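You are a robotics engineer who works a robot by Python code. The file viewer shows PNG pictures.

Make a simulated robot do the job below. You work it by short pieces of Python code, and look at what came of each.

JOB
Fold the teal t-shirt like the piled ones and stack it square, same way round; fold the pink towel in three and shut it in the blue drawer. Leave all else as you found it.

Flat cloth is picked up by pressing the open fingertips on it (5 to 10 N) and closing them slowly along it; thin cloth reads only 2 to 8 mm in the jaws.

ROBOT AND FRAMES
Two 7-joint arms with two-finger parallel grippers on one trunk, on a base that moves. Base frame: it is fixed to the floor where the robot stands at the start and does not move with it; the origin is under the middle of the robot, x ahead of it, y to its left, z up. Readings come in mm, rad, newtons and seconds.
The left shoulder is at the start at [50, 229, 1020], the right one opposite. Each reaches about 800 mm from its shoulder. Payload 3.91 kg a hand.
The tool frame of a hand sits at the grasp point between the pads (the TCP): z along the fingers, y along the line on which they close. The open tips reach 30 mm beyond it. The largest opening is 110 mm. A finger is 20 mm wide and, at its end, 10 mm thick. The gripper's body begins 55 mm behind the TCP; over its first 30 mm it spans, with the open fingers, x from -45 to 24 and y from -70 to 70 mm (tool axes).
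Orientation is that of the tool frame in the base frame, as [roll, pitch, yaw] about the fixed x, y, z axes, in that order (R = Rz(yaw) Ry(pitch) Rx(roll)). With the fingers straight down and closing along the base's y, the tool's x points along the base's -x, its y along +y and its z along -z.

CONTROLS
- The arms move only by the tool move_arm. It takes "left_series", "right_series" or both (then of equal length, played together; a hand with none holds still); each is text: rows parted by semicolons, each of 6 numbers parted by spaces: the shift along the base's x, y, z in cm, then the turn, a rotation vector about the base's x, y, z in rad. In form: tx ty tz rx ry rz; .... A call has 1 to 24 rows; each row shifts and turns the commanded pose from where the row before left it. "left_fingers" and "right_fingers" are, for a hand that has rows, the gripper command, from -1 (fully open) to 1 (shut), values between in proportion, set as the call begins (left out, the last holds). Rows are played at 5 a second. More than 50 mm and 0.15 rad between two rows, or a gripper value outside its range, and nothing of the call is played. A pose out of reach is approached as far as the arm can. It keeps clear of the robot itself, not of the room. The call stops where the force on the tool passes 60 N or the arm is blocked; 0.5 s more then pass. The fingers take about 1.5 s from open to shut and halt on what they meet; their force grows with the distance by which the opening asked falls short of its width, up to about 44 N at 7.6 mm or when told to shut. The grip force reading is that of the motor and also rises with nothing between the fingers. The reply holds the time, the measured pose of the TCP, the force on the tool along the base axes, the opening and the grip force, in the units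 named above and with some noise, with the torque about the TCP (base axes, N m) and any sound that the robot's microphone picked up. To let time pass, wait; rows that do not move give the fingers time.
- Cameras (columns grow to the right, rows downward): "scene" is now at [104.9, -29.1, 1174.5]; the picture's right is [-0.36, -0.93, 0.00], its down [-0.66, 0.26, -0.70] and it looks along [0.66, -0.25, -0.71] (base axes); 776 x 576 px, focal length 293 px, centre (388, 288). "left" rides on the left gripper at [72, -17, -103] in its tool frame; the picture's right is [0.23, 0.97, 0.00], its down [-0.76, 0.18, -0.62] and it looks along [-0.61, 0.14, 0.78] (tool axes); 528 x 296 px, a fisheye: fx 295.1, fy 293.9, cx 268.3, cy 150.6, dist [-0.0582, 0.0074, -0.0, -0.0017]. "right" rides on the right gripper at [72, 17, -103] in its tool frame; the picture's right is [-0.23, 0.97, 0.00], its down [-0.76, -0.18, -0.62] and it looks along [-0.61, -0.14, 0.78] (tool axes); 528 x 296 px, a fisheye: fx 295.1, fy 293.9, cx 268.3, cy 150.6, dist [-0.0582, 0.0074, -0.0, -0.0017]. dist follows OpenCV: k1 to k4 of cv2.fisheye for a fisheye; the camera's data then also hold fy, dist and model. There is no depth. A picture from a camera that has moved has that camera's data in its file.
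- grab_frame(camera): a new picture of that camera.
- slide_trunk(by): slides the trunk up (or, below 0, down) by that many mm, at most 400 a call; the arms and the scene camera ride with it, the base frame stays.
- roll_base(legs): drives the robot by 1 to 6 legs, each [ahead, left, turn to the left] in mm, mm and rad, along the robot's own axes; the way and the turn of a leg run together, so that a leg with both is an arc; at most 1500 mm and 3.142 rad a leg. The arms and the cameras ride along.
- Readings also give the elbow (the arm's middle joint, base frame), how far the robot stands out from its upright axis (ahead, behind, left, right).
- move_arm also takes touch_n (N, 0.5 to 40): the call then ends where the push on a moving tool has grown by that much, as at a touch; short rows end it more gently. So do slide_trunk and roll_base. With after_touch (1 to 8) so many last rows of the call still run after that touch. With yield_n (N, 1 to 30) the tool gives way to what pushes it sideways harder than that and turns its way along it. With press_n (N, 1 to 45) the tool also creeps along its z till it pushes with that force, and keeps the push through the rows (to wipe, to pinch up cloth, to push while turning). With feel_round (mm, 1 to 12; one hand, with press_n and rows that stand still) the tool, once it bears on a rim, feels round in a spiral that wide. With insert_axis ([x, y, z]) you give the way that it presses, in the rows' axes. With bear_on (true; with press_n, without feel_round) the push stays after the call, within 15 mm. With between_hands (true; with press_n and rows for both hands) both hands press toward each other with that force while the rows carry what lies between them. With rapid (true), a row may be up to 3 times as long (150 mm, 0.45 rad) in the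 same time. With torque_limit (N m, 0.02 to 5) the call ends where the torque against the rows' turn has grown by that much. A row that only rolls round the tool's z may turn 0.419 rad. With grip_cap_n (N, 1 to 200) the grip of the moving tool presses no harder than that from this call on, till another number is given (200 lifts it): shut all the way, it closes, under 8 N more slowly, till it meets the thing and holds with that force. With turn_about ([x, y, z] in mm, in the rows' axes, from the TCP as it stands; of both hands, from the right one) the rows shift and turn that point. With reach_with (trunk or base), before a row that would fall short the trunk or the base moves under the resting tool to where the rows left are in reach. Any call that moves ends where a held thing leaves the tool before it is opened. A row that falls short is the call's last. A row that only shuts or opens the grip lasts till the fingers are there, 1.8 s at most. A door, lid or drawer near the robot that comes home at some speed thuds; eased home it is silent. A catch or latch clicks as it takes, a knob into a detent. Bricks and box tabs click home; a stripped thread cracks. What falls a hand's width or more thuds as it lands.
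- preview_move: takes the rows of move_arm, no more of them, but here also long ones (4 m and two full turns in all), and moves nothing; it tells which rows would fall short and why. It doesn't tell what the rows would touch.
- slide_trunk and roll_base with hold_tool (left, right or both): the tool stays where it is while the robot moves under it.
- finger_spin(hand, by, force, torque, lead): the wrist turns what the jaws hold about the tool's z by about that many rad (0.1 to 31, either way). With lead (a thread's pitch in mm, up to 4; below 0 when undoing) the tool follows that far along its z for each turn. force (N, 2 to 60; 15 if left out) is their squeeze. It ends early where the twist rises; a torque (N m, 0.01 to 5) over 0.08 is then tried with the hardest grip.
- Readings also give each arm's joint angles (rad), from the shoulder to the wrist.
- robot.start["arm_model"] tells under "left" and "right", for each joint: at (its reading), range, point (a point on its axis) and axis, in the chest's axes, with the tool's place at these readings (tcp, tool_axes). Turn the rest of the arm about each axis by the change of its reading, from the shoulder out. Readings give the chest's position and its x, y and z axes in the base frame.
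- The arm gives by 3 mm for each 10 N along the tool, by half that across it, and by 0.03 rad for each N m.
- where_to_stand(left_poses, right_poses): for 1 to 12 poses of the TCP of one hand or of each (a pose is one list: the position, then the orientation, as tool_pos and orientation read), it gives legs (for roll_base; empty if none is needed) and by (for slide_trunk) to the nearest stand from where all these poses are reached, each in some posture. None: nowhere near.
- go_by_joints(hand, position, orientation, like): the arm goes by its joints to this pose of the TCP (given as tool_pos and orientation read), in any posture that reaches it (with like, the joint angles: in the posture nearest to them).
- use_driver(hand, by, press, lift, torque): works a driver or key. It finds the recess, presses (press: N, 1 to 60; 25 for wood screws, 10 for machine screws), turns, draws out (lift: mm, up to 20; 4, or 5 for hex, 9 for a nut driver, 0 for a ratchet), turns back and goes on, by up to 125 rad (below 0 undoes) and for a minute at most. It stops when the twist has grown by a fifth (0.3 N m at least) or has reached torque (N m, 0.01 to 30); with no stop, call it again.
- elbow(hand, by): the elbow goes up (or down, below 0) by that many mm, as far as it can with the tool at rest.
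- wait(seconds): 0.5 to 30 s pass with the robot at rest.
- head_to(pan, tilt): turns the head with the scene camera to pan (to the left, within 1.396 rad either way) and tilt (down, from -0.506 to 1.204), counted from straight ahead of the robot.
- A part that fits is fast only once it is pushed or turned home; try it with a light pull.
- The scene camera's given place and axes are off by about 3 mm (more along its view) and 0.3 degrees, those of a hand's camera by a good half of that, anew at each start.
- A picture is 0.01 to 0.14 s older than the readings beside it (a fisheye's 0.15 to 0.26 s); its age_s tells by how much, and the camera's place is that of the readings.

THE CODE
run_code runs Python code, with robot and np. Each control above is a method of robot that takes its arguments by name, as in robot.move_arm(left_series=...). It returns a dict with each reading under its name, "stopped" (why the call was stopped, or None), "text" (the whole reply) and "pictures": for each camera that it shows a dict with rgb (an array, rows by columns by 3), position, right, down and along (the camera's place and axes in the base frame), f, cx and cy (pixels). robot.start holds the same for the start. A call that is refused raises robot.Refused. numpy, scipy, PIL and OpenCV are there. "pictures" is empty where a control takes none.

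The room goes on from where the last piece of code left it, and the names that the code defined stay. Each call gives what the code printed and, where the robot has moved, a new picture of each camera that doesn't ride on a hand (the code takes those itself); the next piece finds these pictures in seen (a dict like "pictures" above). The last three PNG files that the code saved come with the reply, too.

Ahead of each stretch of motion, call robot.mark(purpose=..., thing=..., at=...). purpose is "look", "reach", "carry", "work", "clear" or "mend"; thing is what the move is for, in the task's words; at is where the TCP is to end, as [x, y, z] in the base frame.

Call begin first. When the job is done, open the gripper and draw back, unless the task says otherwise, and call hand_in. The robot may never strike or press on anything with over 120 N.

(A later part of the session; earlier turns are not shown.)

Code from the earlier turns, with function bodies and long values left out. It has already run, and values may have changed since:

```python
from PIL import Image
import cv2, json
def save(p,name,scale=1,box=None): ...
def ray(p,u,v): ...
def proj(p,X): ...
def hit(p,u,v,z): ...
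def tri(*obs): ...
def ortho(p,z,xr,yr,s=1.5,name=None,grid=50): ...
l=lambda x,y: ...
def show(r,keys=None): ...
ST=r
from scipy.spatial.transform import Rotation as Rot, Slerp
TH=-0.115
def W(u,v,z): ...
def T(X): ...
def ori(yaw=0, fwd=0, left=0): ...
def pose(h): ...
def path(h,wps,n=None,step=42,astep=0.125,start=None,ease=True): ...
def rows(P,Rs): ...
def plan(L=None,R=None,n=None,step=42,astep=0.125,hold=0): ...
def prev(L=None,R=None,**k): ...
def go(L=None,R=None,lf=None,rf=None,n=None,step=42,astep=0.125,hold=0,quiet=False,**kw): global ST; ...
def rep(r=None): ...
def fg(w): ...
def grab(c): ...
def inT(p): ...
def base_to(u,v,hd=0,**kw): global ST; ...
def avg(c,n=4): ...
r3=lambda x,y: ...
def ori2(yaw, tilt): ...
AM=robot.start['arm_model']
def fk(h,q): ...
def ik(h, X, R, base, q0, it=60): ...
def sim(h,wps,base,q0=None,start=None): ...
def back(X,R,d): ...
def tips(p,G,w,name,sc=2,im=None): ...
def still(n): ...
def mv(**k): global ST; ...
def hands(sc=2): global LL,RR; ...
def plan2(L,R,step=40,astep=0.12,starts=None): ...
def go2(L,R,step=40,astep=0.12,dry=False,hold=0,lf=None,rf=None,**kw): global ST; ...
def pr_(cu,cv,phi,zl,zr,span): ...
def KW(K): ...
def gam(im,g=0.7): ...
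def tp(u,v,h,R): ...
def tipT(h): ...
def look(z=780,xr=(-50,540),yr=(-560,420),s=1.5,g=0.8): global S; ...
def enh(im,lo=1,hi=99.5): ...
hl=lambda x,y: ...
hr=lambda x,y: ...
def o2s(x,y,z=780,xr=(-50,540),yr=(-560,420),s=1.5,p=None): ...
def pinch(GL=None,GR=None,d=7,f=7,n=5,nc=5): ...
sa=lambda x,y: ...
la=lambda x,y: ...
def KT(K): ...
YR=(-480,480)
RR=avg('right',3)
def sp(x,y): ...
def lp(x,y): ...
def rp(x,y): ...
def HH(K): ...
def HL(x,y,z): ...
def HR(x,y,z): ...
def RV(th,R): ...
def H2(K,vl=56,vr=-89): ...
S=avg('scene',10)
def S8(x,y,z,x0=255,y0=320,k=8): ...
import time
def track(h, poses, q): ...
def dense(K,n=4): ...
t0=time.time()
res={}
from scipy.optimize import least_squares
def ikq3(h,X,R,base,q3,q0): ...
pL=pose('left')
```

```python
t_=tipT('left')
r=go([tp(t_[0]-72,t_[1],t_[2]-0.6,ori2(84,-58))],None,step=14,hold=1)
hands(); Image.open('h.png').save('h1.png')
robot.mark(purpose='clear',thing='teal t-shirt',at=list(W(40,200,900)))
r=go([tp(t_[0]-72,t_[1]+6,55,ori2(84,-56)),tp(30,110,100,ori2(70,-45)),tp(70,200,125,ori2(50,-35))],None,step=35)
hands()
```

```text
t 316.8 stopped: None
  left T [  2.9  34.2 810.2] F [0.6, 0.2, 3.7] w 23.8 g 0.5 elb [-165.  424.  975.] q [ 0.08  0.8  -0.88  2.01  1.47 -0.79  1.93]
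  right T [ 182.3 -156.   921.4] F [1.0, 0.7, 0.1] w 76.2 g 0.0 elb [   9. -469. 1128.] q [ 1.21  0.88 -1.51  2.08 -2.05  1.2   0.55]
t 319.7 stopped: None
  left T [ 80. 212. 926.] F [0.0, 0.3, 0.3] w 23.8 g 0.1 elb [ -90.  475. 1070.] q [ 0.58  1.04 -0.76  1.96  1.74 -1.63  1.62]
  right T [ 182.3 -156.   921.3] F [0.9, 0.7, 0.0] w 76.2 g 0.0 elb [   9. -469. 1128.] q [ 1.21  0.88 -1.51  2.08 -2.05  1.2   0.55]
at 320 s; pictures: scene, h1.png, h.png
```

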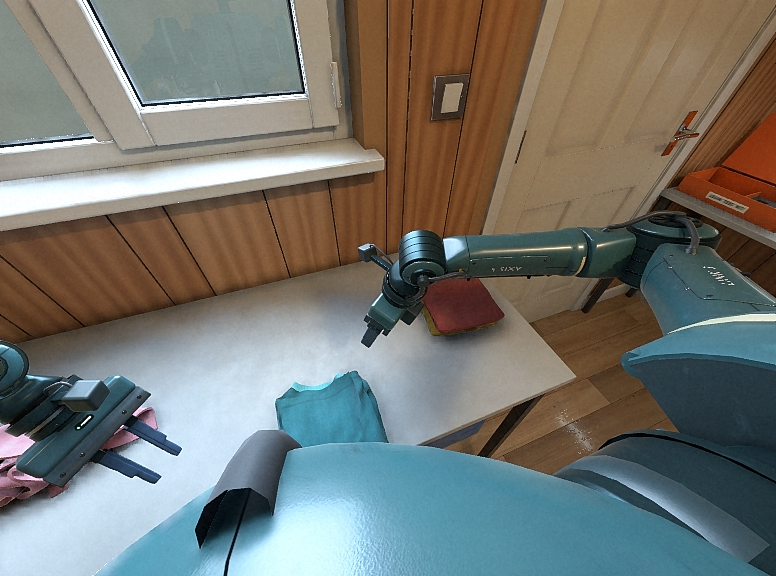

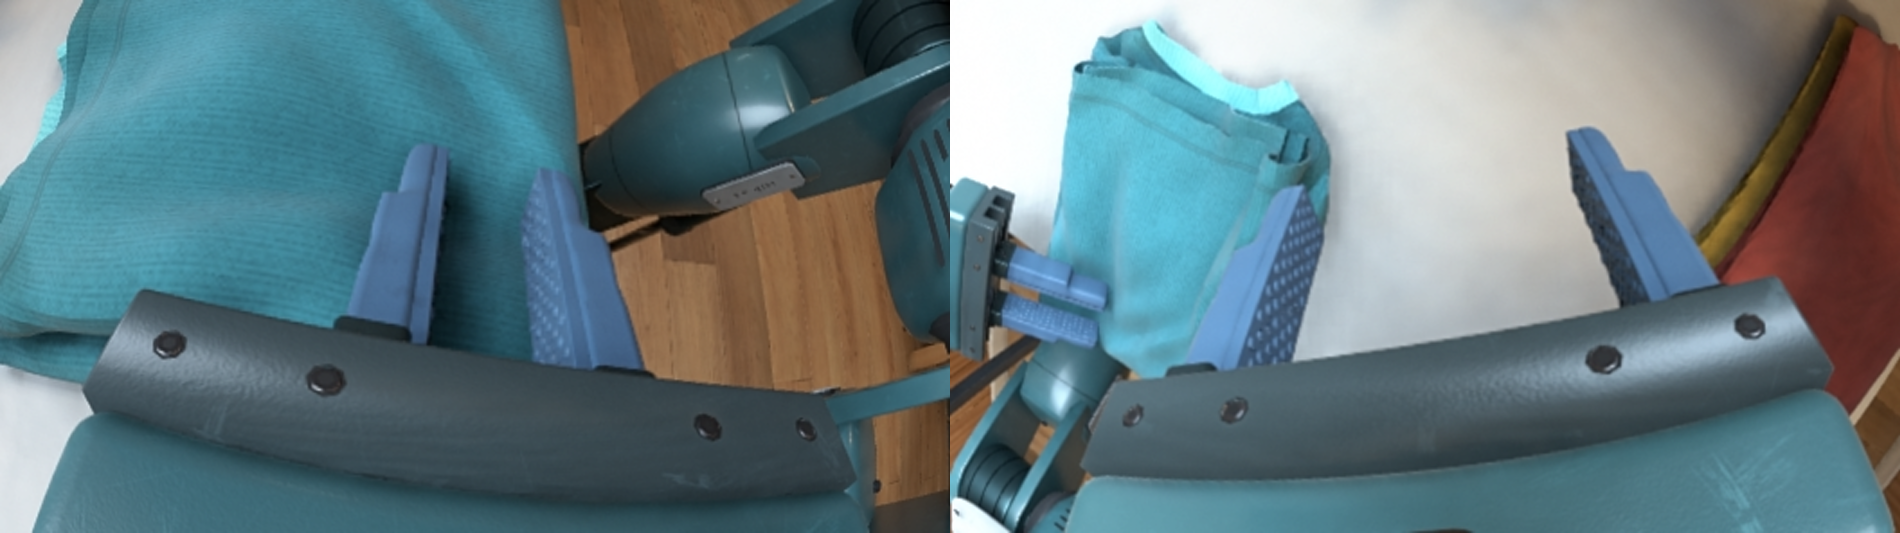

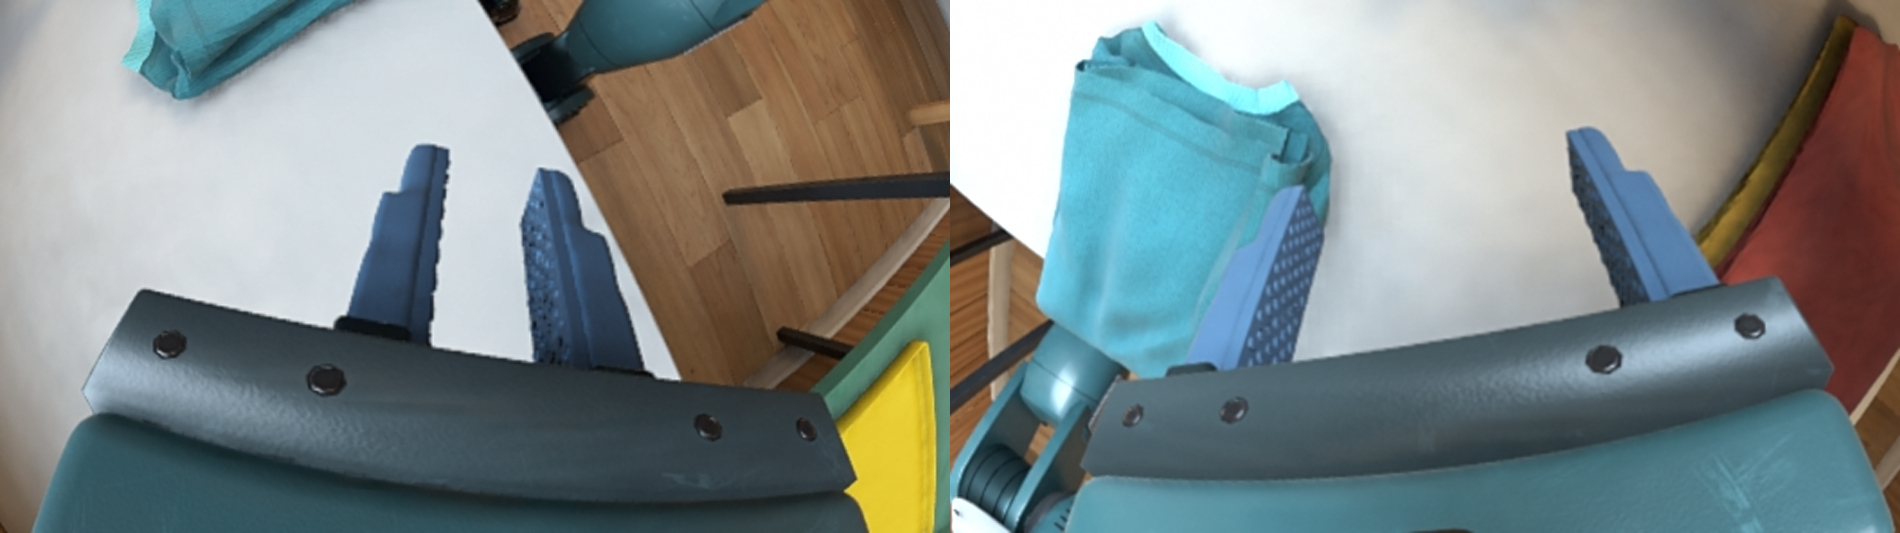

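```python
robot.mark(purpose='reach',thing='teal t-shirt',at=list(W(-33,-16,793)))
base_to(-480,60)
x,y,h_=ST['robot x, y, heading']; bT=T([x,y,0]); BN=(bT[0],bT[1],h_-TH,ST['chest position'][2]); print(BN)
def fkT(h,q,b):
    p,Rm,pts,_=fk(h,q); Rb=Rot.from_euler('z',TH+b[2]); o=W(b[0],b[1],b[3])
    f=lambda x:T(Rb.apply(x)+o).round()
    return f(p+Rm@[0,0,30]),f(p+Rm@[72,17,-103]),f(pts[3]),f(pts[5])
qa=np.array(ST['right_joint angles'])
for yaw in (-90,90):
    qb,e=ikq3('right',*tp(-95,-16,35,ori(yaw,70,0)),BN,-0.45,np.array([0.,0.1,-0.45,1.9,-1,-0.5,0])); print(yaw,qb.round(2),e)
    for t in np.linspace(0,1,7): print('  ',*fkT('right',qa*(1-t)+qb*t,BN))
look(790,(-120,450),YR)
```

```text
base [-485.    54.2    0. ] -0.003 [490.0, 300.0, 560.0, 520.0]
t 321.8 stopped: None
  left T [-158.9  282.8  926.3] F [-0.1, 0.4, 0.3] w 23.8 g 0.1 elb [-328.  546. 1070.] q [ 0.58  1.04 -0.76  1.96  1.74 -1.63  1.62]
  right T [-57.5 -85.4 921.2] F [0.8, 0.6, 0.0] w 76.2 g 0.0 elb [-232. -398. 1128.] q [ 1.21  0.88 -1.51  2.08 -2.05  1.2   0.55]
(np.float64(-485.0233217989473), np.float64(54.20320388238013), -0.002999999999999989, 1201.8)
-90 [-0.54 -0.12 -0.45  1.95 -1.2  -0.45  2.52] 9.528937884282468e-16
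   [-52. -82. 893.] [ -24.  -81. 1043.] [-236. -401. 1128.] [-110. -129. 1100.]
   [-119.   62.  892.] [ -53.  -20. 1001.] [-236. -363. 1056.] [-131.  -81. 1058.]
   [-163.  162.  946.] [-93.  28. 962.] [-268. -320.  984.] [-157.  -43. 1025.]
   [-150.  199. 1012.] [-140.   68.  935.] [-328. -274.  928.] [-185.  -18.  996.]
   [ -94.  168. 1027.] [-179.   95.  924.] [-408. -225.  897.] [-214.   -6.  965.]
   [-51.  85. 954.] [-198.   94.  913.] [-495. -176.  897.] [-249.   -6.  929.]
   [-94. -16. 814.] [-213.   56.  875.] [-577. -127.  929.] [-301.  -16.  889.]
90 [-0.54 -0.12 -0.45  1.95 -1.2  -0.45 -0.62] 1.1145918805986544e-15
   [-52. -82. 893.] [ -24.  -81. 1043.] [-236. -401. 1128.] [-110. -129. 1100.]
   [-119.   62.  892.] [ -67.    7. 1024.] [-236. -363. 1056.] [-131.  -81. 1058.]
   [-163.  162.  946.] [ -98.   54. 1031.] [-268. -320.  984.] [-157.  -43. 1025.]
   [-150.  199. 1012.] [-105.   55. 1032.] [-328. -274.  928.] [-185.  -18.  996.]
   [ -94.  168. 1027.] [-108.   19.  998.] [-408. -225.  897.] [-214.   -6.  965.]
   [-51.  85. 954.] [-139.  -36.  926.] [-495. -176.  897.] [-249.   -6.  929.]
   [-94. -16. 814.] [-225.  -88.  843.] [-577. -127.  929.] [-301.  -16.  889.]
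at 322 s; pictures: scene, o.png
```

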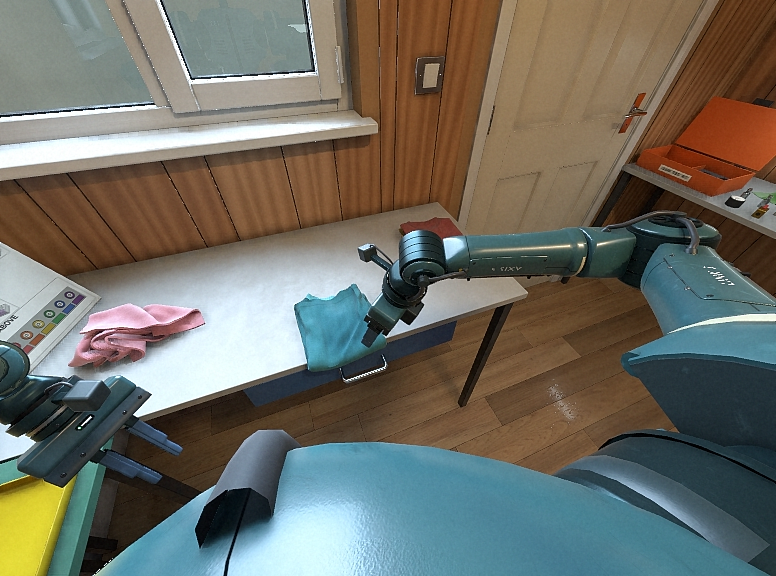

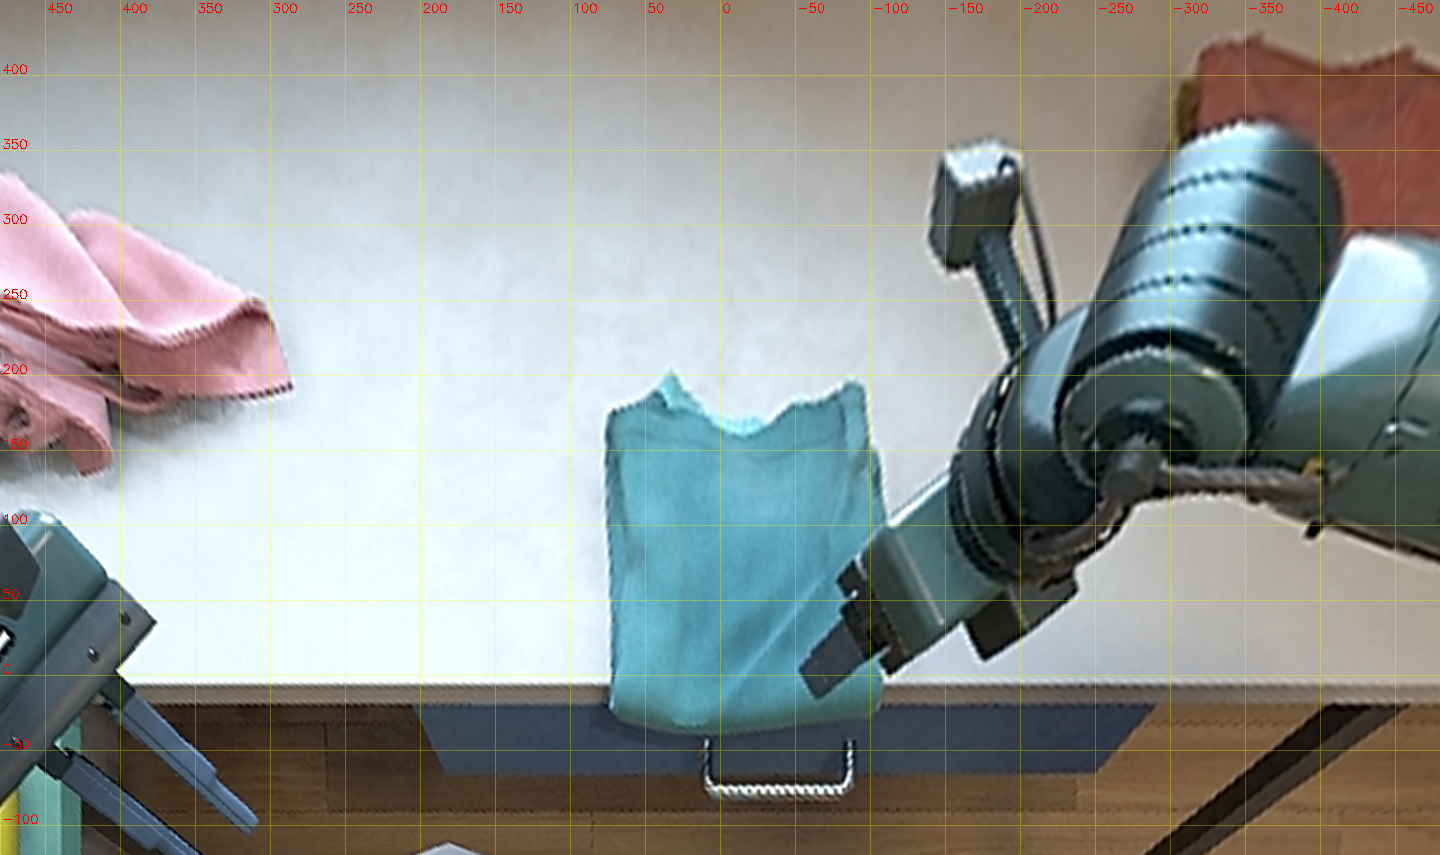

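```python
mid=tp(-55,-40,75,ori2(-140,-58))
q1=sim('right',[mid],BN)
prev(None,[mid])
for q3 in (-0.6,-0.8):
    qb,e=ikq3('right',*tp(-62,-16,28,ori(90,72,0)),BN,q3,np.array([0.,0.1,-0.45,1.9,-1,-0.5,0])); print(qb.round(2),e)
    for t in np.linspace(0,1,7): print('  ',*fkT('right',q1*(1-t)+qb*t,BN))
```

```text
right [-74. -56. 869.] err (0.5, 0.0) q [ 0.05  0.73 -0.65  2.12 -2.73  0.65  0.21] elb [-410. -372.  963.] wr [-198. -159.  970.]
rows 6 every row is in reach
[-0.32  0.07 -0.6   1.85 -1.2  -0.65 -0.39] 1.167611975679785e-15
   [-55. -39. 854.] [-101. -100.  985.] [-410. -372.  963.] [-198. -159.  970.]
   [-73.  20. 874.] [-110.  -84.  979.] [-424. -345.  942.] [-206. -139.  948.]
   [-74.  50. 905.] [-115.  -82.  970.] [-441. -316.  925.] [-216. -116.  928.]
   [-61.  49. 924.] [-121.  -88.  951.] [-459. -285.  912.] [-228.  -93.  911.]
   [-45.  28. 916.] [-133.  -96.  918.] [-479. -252.  904.] [-241.  -68.  896.]
   [-40.   1. 874.] [-156.  -98.  876.] [-498. -219.  901.] [-255.  -43.  884.]
   [-61. -16. 807.] [-193.  -88.  832.] [-517. -185.  902.] [-270.  -16.  875.]
[-0.17  0.24 -0.8   1.85 -1.13 -0.86 -0.26] 9.734476183644546e-16
   [-55. -39. 854.] [-101. -100.  985.] [-410. -372.  963.] [-198. -159.  970.]
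   [-74.  22. 878.] [-111.  -85.  980.] [-418. -352.  947.] [-206. -140.  948.]
   [-77.  52. 911.] [-116.  -83.  971.] [-428. -330.  933.] [-216. -118.  928.]
   [-63.  50. 932.] [-121.  -89.  951.] [-439. -308.  921.] [-227.  -95.  911.]
   [-45.  29. 922.] [-132.  -97.  917.] [-450. -284.  911.] [-240.  -70.  896.]
   [-40.   2. 877.] [-155.  -98.  874.] [-462. -260.  904.] [-255.  -43.  884.]
   [-61. -16. 807.] [-193.  -88.  832.] [-474. -235.  900.] [-270.  -16.  875.]
at 322 s; pictures: scene
```

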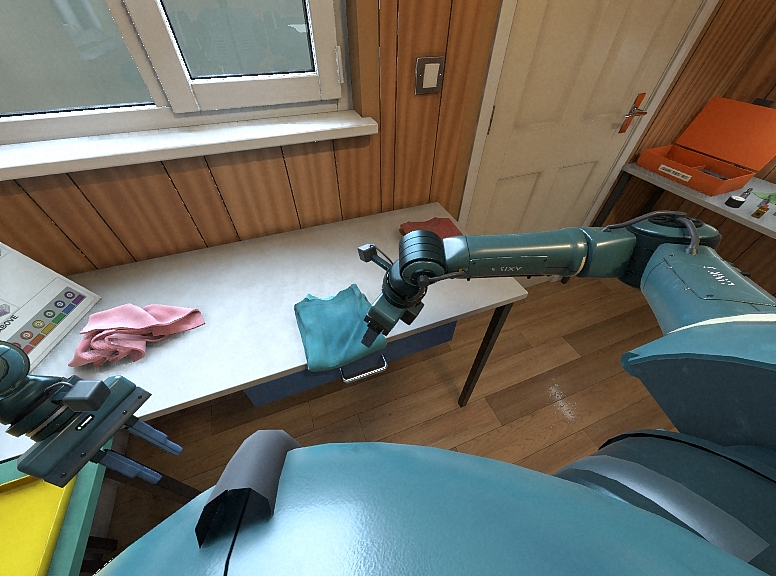

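```python
r=go(None,[tp(-65,-45,85,ori2(-140,-55))],rf=fg(50))
def gj(h,w,like):
    global ST
    ST=robot.go_by_joints(hand=h,position=[float(x) for x in w[0]],orientation=[float(x) for x in w[1].as_euler('xyz')],like=[float(x) for x in like]); rep(ST); return ST
OC=ori(90,73,0); pre=tp(-72,-16,22,OC)
qb,e=ikq3('right',*pre,BN,-0.75,np.array([0.,0.1,-0.45,1.9,-1,-0.5,0])); print(qb.round(2))
gj('right',pre,qb)
hands(); GC=tp(-5,-16,5,OC); tips(RR,GC,50,'b.png',3); look(785,(-120,450),YR)
```

```text
t 323.5 stopped: None
  left T [-159.   282.9  926.3] F [-0.1, 0.5, 0.4] w 23.8 g 0.0 elb [-329.  546. 1070.] q [ 0.58  1.04 -0.76  1.96  1.74 -1.63  1.62]
  right T [-83.7 -60.3 880.7] F [2.1, 2.2, -0.4] w 50.2 g 0.2 elb [-369. -410. 1011.] q [ 0.26  0.92 -0.92  2.2  -2.84  0.66  0.55]
[-0.24  0.2  -0.75  1.83 -1.23 -0.79 -0.22]
Traceback (most recent call last):
  File "code101", line 7, in <module>
    gj('right',pre,qb)
    ~~^^^^^^^^^^^^^^^^
  File "code101", line 4, in gj
    ST=robot.go_by_joints(hand=h,position=[float(x) for x in w[0]],orientation=[float(x) for x in w[1].as_euler('xyz')],like=[float(x) for x in like]); rep(ST); return ST
Refused: it found no way there; nothing moved
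at 323 s; pictures: scene
```

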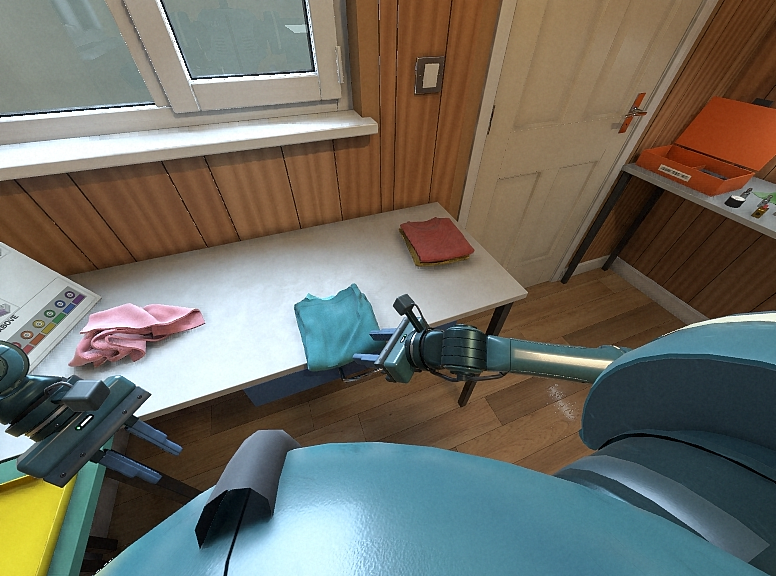

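```python
def PO(w): return [float(x) for x in np.r_[w[0],w[1].as_euler('xyz')]]
prev(None,[pre])
for w in (pre,tp(-5,-16,5,OC),tp(-55,-16,22,ori(90,60,0))):
    print(robot.where_to_stand(right_poses=[PO(w)])['text'])
```

```text
rows 16 right hand would fall short: row 9, 10, 11, 12, 13, 14, 15, 16 (row 9: the arm would meet the robot's body; short by 6.0 mm and 0.14 rad; another posture of the arm reaches the last pose; with reach_with the robot looks for a place from which the rows are in reach)
legs: []
by: 0.0
legs: []
by: 0.0
legs: []
by: 0.0
at 323 s; pictures: scene
```

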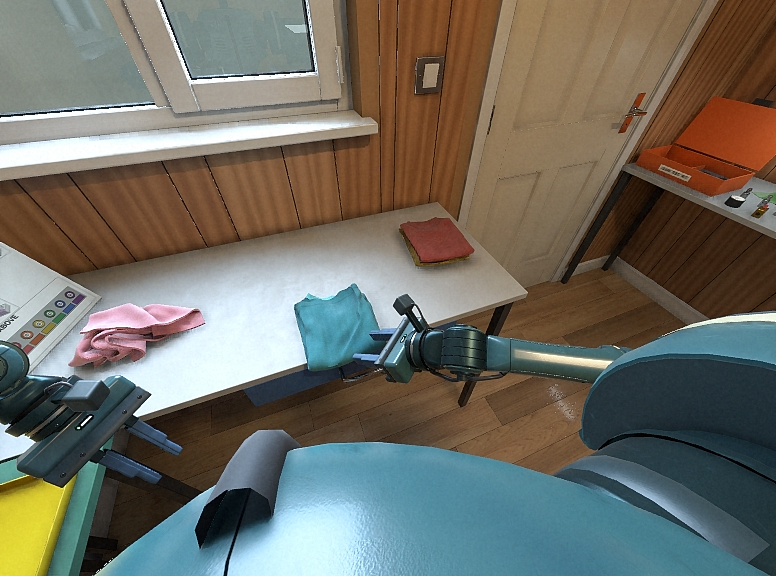

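```python
done=False
for w in (pre,tp(-66,-16,30,ori(90,68,0))):
  for q3 in (-1.0,-1.25):
    qb,e=ikq3('right',*w,BN,q3,np.array([0.,0.1,-0.45,1.9,-1,-0.5,0])); print(qb.round(2))
    qa=np.array(ST['right_joint angles'])
    P=np.array([fkT('right',qa*(1-t)+qb*t,BN)[0] for t in np.linspace(0,1,11)]); print(P.T)
    if (P[:,0]>-45)[P[:,2]<850].any(): print('skip'); continue
    try: gj('right',w,qb); done=True; break
    except robot.Refused as ex: print(ex)
  if done: break
if done:
    hands(); GC=tp(-5,-16,5,OC); tips(RR,GC,50,'b.png',3); look(785,(-120,450),YR)
```

```text
[-0.05  0.36 -1.    1.83 -1.12 -1.03 -0.1 ]
[[ -67.  -90. -106. -111. -107.  -94.  -78.  -62.  -52.  -54.  -71.]
 [ -48.   -0.   37.   62.   73.   73.   62.   43.   22.    1.  -16.]
 [ 864.  868.  883.  904.  924.  937.  938.  924.  894.  851.  801.]]
t 326.6 stopped: None
  left T [-159.1  282.9  926.3] F [0.0, 0.2, 0.4] w 23.8 g 0.0 elb [-329.  546. 1070.] q [ 0.58  1.04 -0.76  1.96  1.74 -1.63  1.62]
  right T [-99.9 -16.  809.4] F [1.9, 3.0, -0.6] w 50.2 g 0.1 elb [-444. -266.  905.] q [-0.08  0.36 -0.97  1.84 -1.12 -1.01 -0.11]
at 327 s; pictures: scene, h.png, b.png, o.png
```

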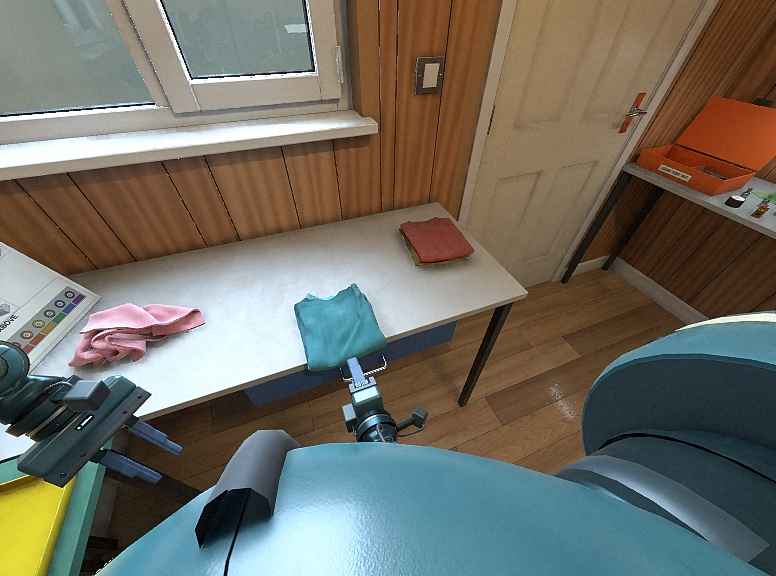

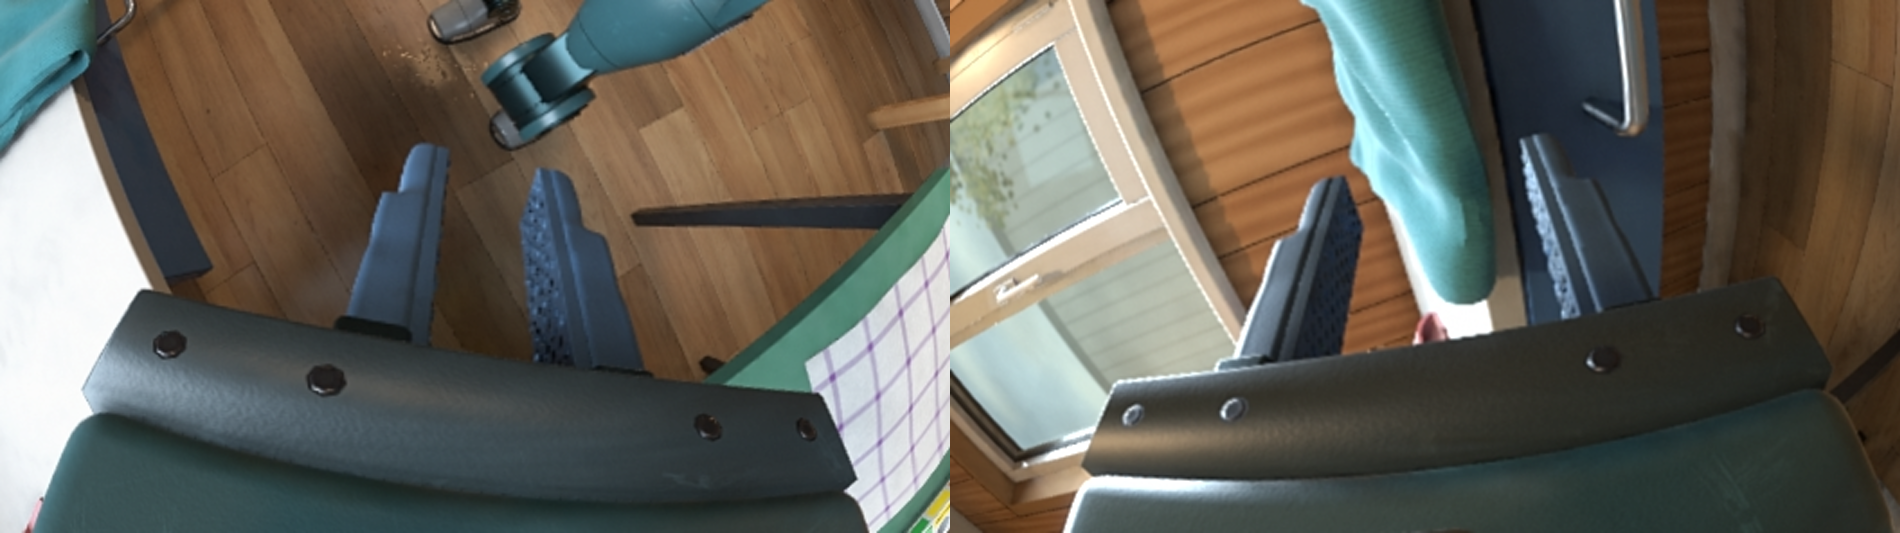

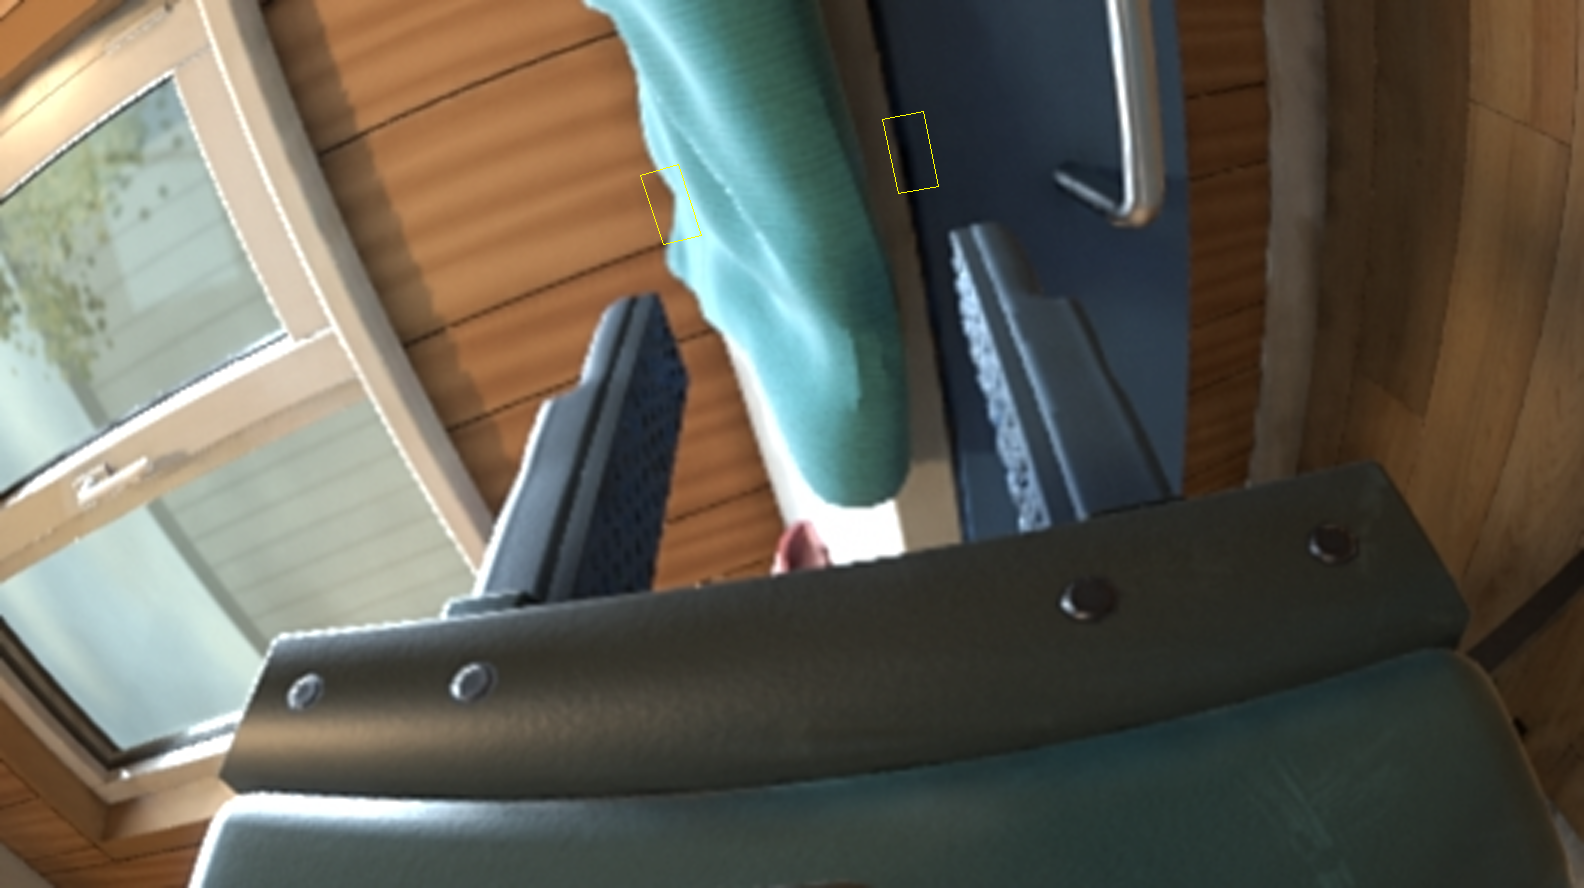

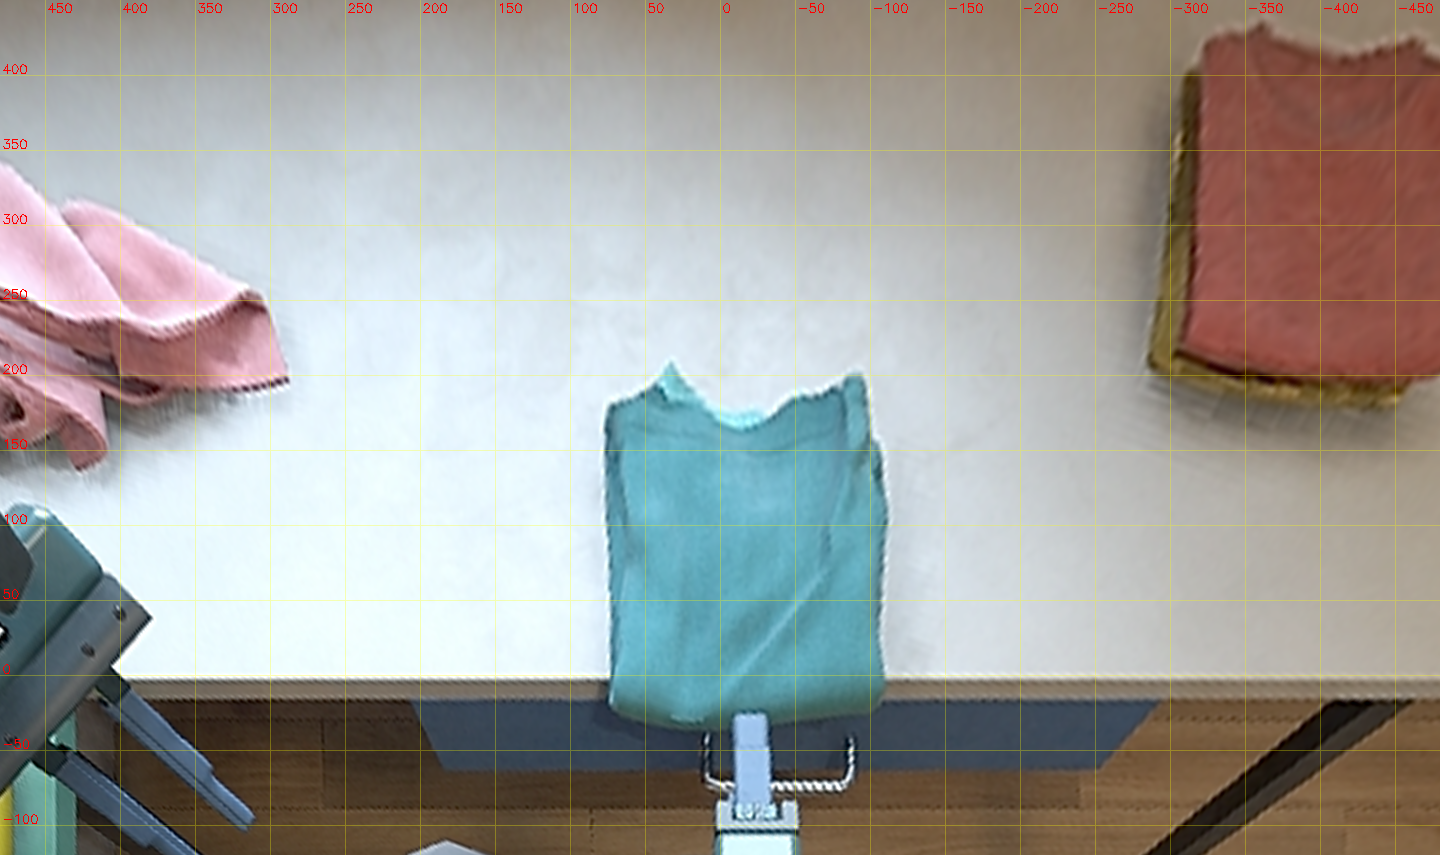

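```python
GC=tp(-4,-16,7,OC)
lift=[tp(10,-16,60,ori(90,56,0)),tp(45,-16,130,ori(90,36,0)),tp(80,-16,195,ori(90,22,0)),tp(95,-20,255,ori(90,14,0))]
turn=[tp(95,-50,265,ori(45,12,0)),tp(95,-80,265,ori(0,12,0)),tp(95,-110,265,ori(-45,12,0)),tp(95,-140,265,ori(-92,14,0))]
r=prev(None,[GC]+lift)
r2=prev(None,[GC]+lift+turn)
q=sim('right',[GC]+lift+turn,BN)
```

```text
rows 11 every row is in reach
rows 36 every row is in reach
right [-32. -16. 794.] err (0, 0) q [ 0.08  0.28 -0.93  1.64 -1.04 -0.91 -0.1 ] elb [-399. -247.  902.] wr [-213.  -16.  850.]
right [-14. -16. 855.] err (0.1, 0.0) q [ 0.2   0.27 -0.83  1.88 -0.43 -1.19 -0.62] elb [-362. -242.  908.] wr [-172.  -16.  961.]
right [ 28. -16. 932.] err (0.1, 0.0) q [ 0.51  0.12 -0.66  1.83  0.03 -1.67 -0.91] elb [-270. -201.  940.] wr [ -84.  -16. 1086.]
right [  69.  -16. 1001.] err (0.1, 0.0) q [ 0.82 -0.01 -0.52  1.56  0.22 -1.93 -1.01] elb [-197. -164. 1003.] wr [  -2.  -16. 1177.]
right [  88.  -20. 1062.] err (0.5, 0.0) q [ 1.2   0.16 -0.8   1.33  0.77 -1.93 -0.8 ] elb [-143. -210. 1104.] wr [  42.  -20. 1246.]
right [  89.  -50. 1072.] err (0.1, 0.0) q [ 1.23  0.21 -0.78  1.33  0.83 -1.97 -0.05] elb [-143. -228. 1111.] wr [  50.  -50. 1258.]
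right [  89.  -80. 1072.] err (0.1, 0.0) q [ 1.21  0.29 -0.77  1.37  0.86 -1.97  0.7 ] elb [-149. -250. 1110.] wr [  50.  -80. 1258.]
right [  89. -110. 1072.] err (0.1, 0.0) q [ 1.2   0.36 -0.75  1.4   0.88 -1.97  1.45] elb [-155. -271. 1108.] wr [  50. -110. 1258.]
right [  88. -140. 1072.] err (0.1, 0.0) q [ 1.15  0.41 -0.68  1.46  0.84 -1.97  2.21] elb [-166. -288. 1098.] wr [  42. -140. 1256.]
at 327 s; pictures: scene
```

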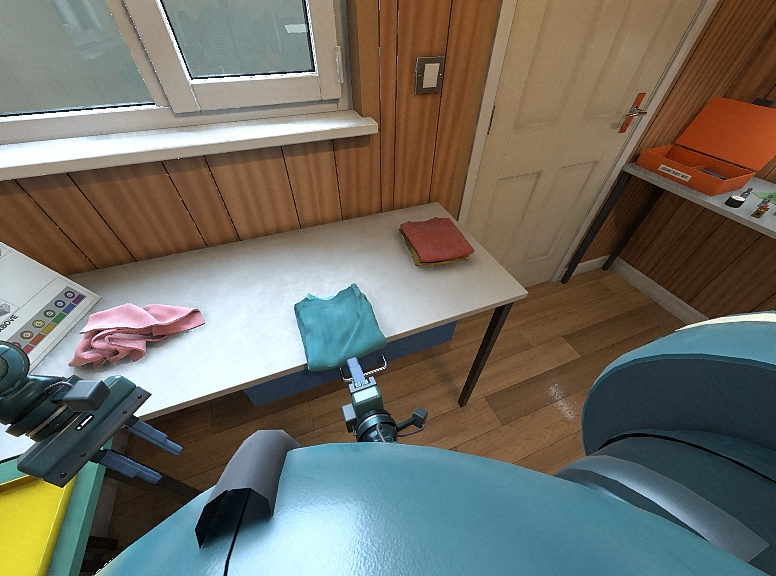

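```python
look(808,(120,450),(-540,-240),s=3); Image.open('o.png').save('o1.png'); Sp0=S
r=go(None,[tp(-48,-16,10,OC),GC],step=18)
mv(right_series=still(7),right_fingers=1)
hands()
```

```text
t 327.8 stopped: None
  left T [-159.1  282.9  926.2] F [-0.2, 0.2, 0.3] w 23.8 g 0.0 elb [-329.  546. 1070.] q [ 0.58  1.04 -0.76  1.96  1.74 -1.63  1.62]
  right T [-31.2 -16.1 795. ] F [1.8, 2.7, -0.7] w 50.2 g 0.1 elb [-399. -246.  901.] q [ 0.07  0.29 -0.92  1.65 -1.06 -0.9  -0.09]
t 330.2 stopped: None
  left T [-159.2  282.9  926.2] F [-0.1, 0.3, 0.4] w 23.8 g 0.1 elb [-329.  546. 1070.] q [ 0.58  1.04 -0.76  1.96  1.74 -1.63  1.62]
  right T [-31.5 -16.1 795.2] F [1.9, 2.8, -0.5] w 4.0 g 44.1 elb [-399. -246.  902.] q [ 0.07  0.29 -0.92  1.65 -1.06 -0.9  -0.09]
at 330 s; pictures: scene, o.png, o1.png, h.png
```

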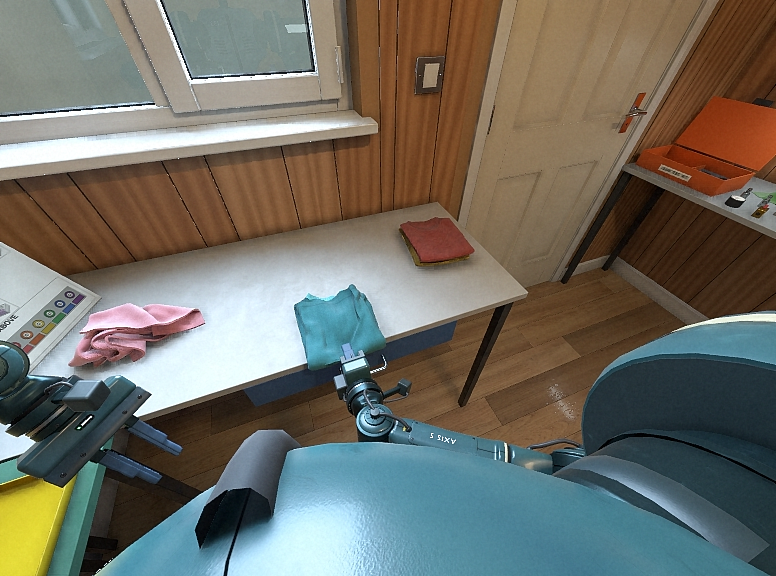

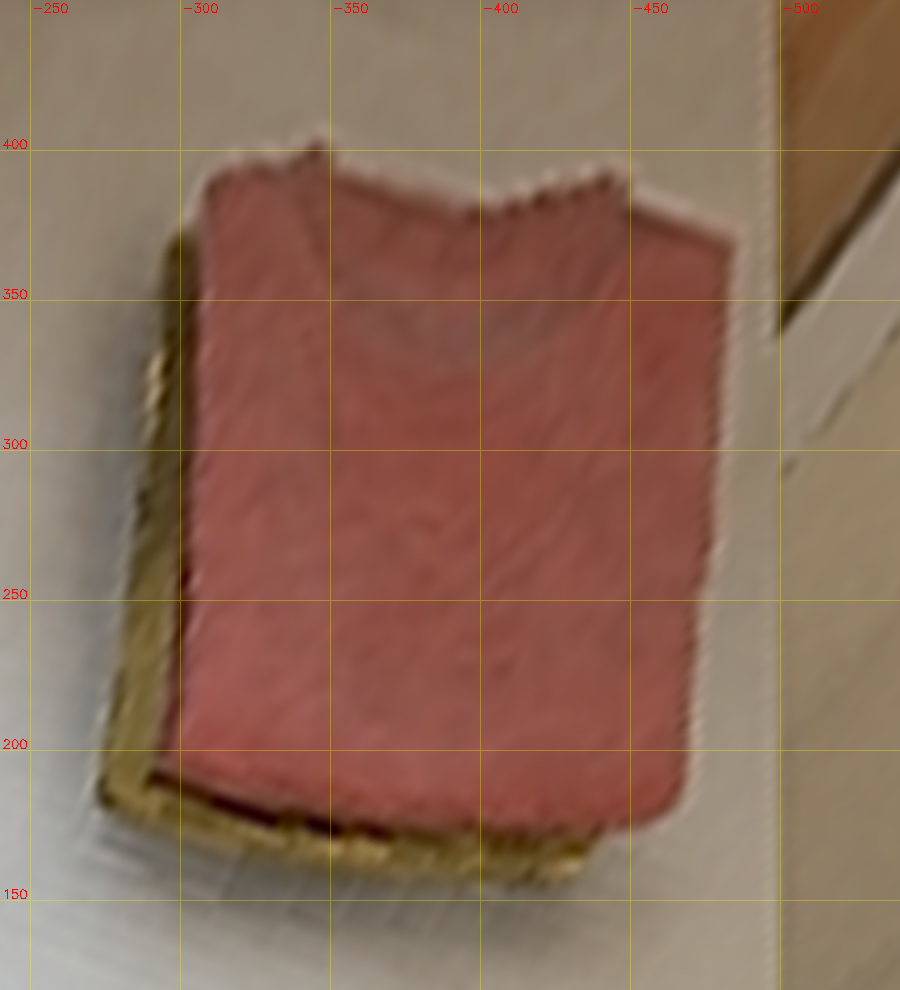

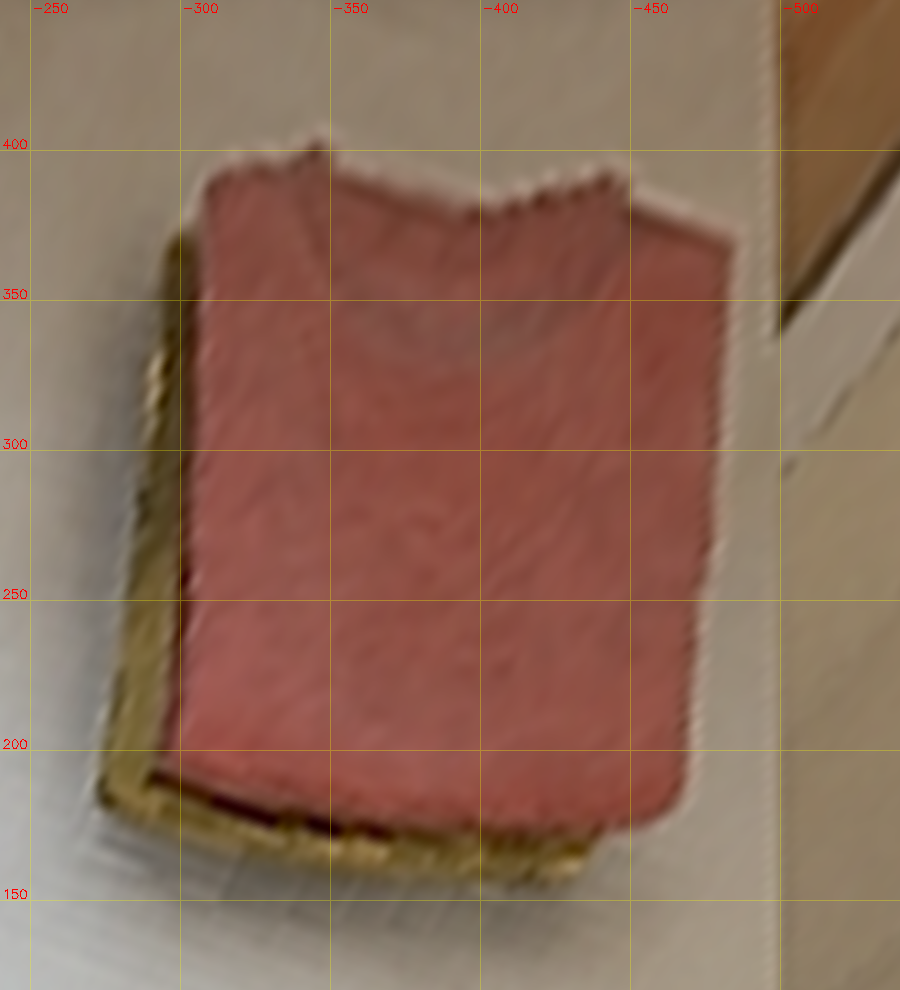

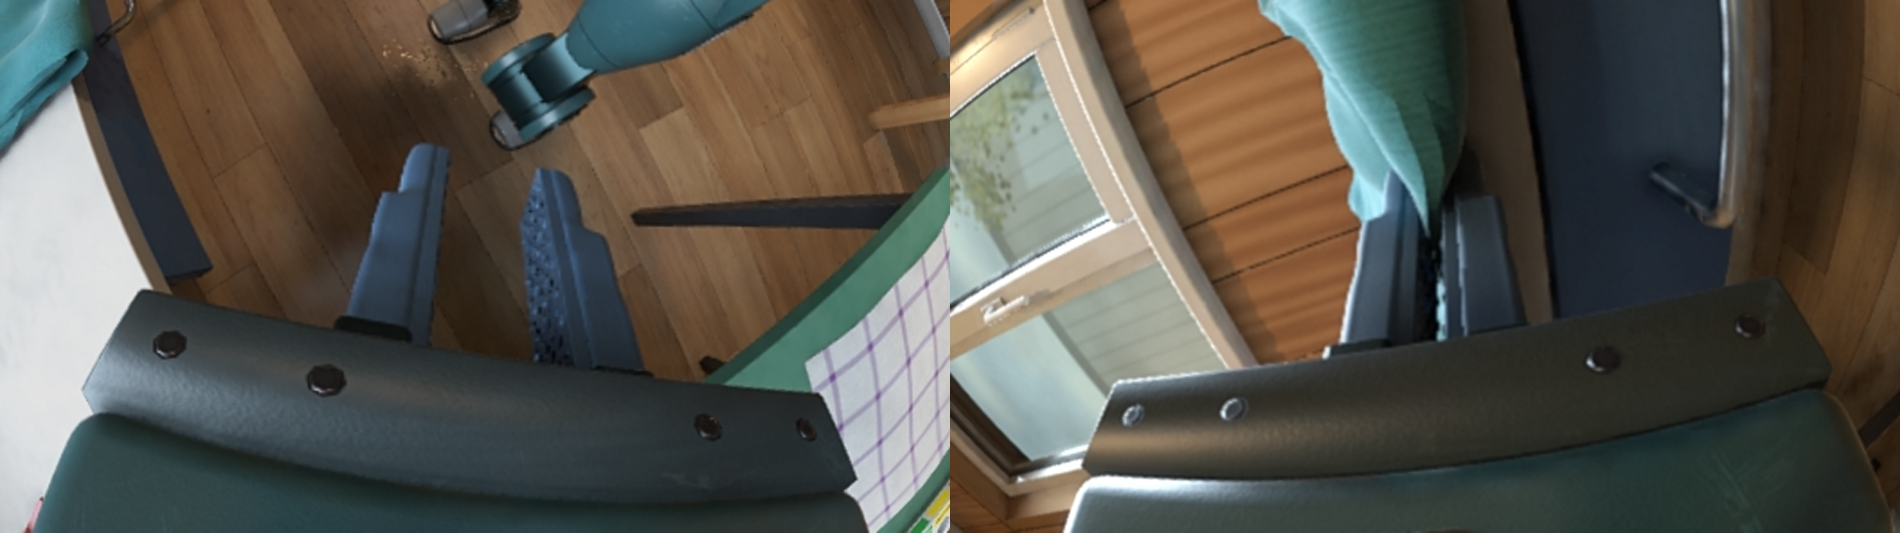

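```python
robot.mark(purpose='carry',thing='teal t-shirt',at=list(W(185,-380,845)))
r=go(None,lift,step=20,astep=0.08,hold=2)
hands(); S=avg('scene',6)
Image.fromarray(cv2.resize(gam(S['rgb'],0.8)[130:400,230:500],None,fx=4,fy=4,interpolation=cv2.INTER_CUBIC)).save('s.png')
```

```text
t 334.0 stopped: None
  left T [-159.1  282.9  926.2] F [0.0, 0.3, 0.5] w 23.8 g 0.0 elb [-329.  546. 1070.] q [ 0.58  1.04 -0.76  1.96  1.74 -1.63  1.62]
  right T [  88.4  -19.6 1061.6] F [0.2, 0.4, -0.9] w 4.0 g 43.6 elb [-146. -189. 1084.] q [ 1.13  0.09 -0.66  1.35  0.61 -2.   -0.88]
at 335 s; pictures: scene, h.png, s.png
```

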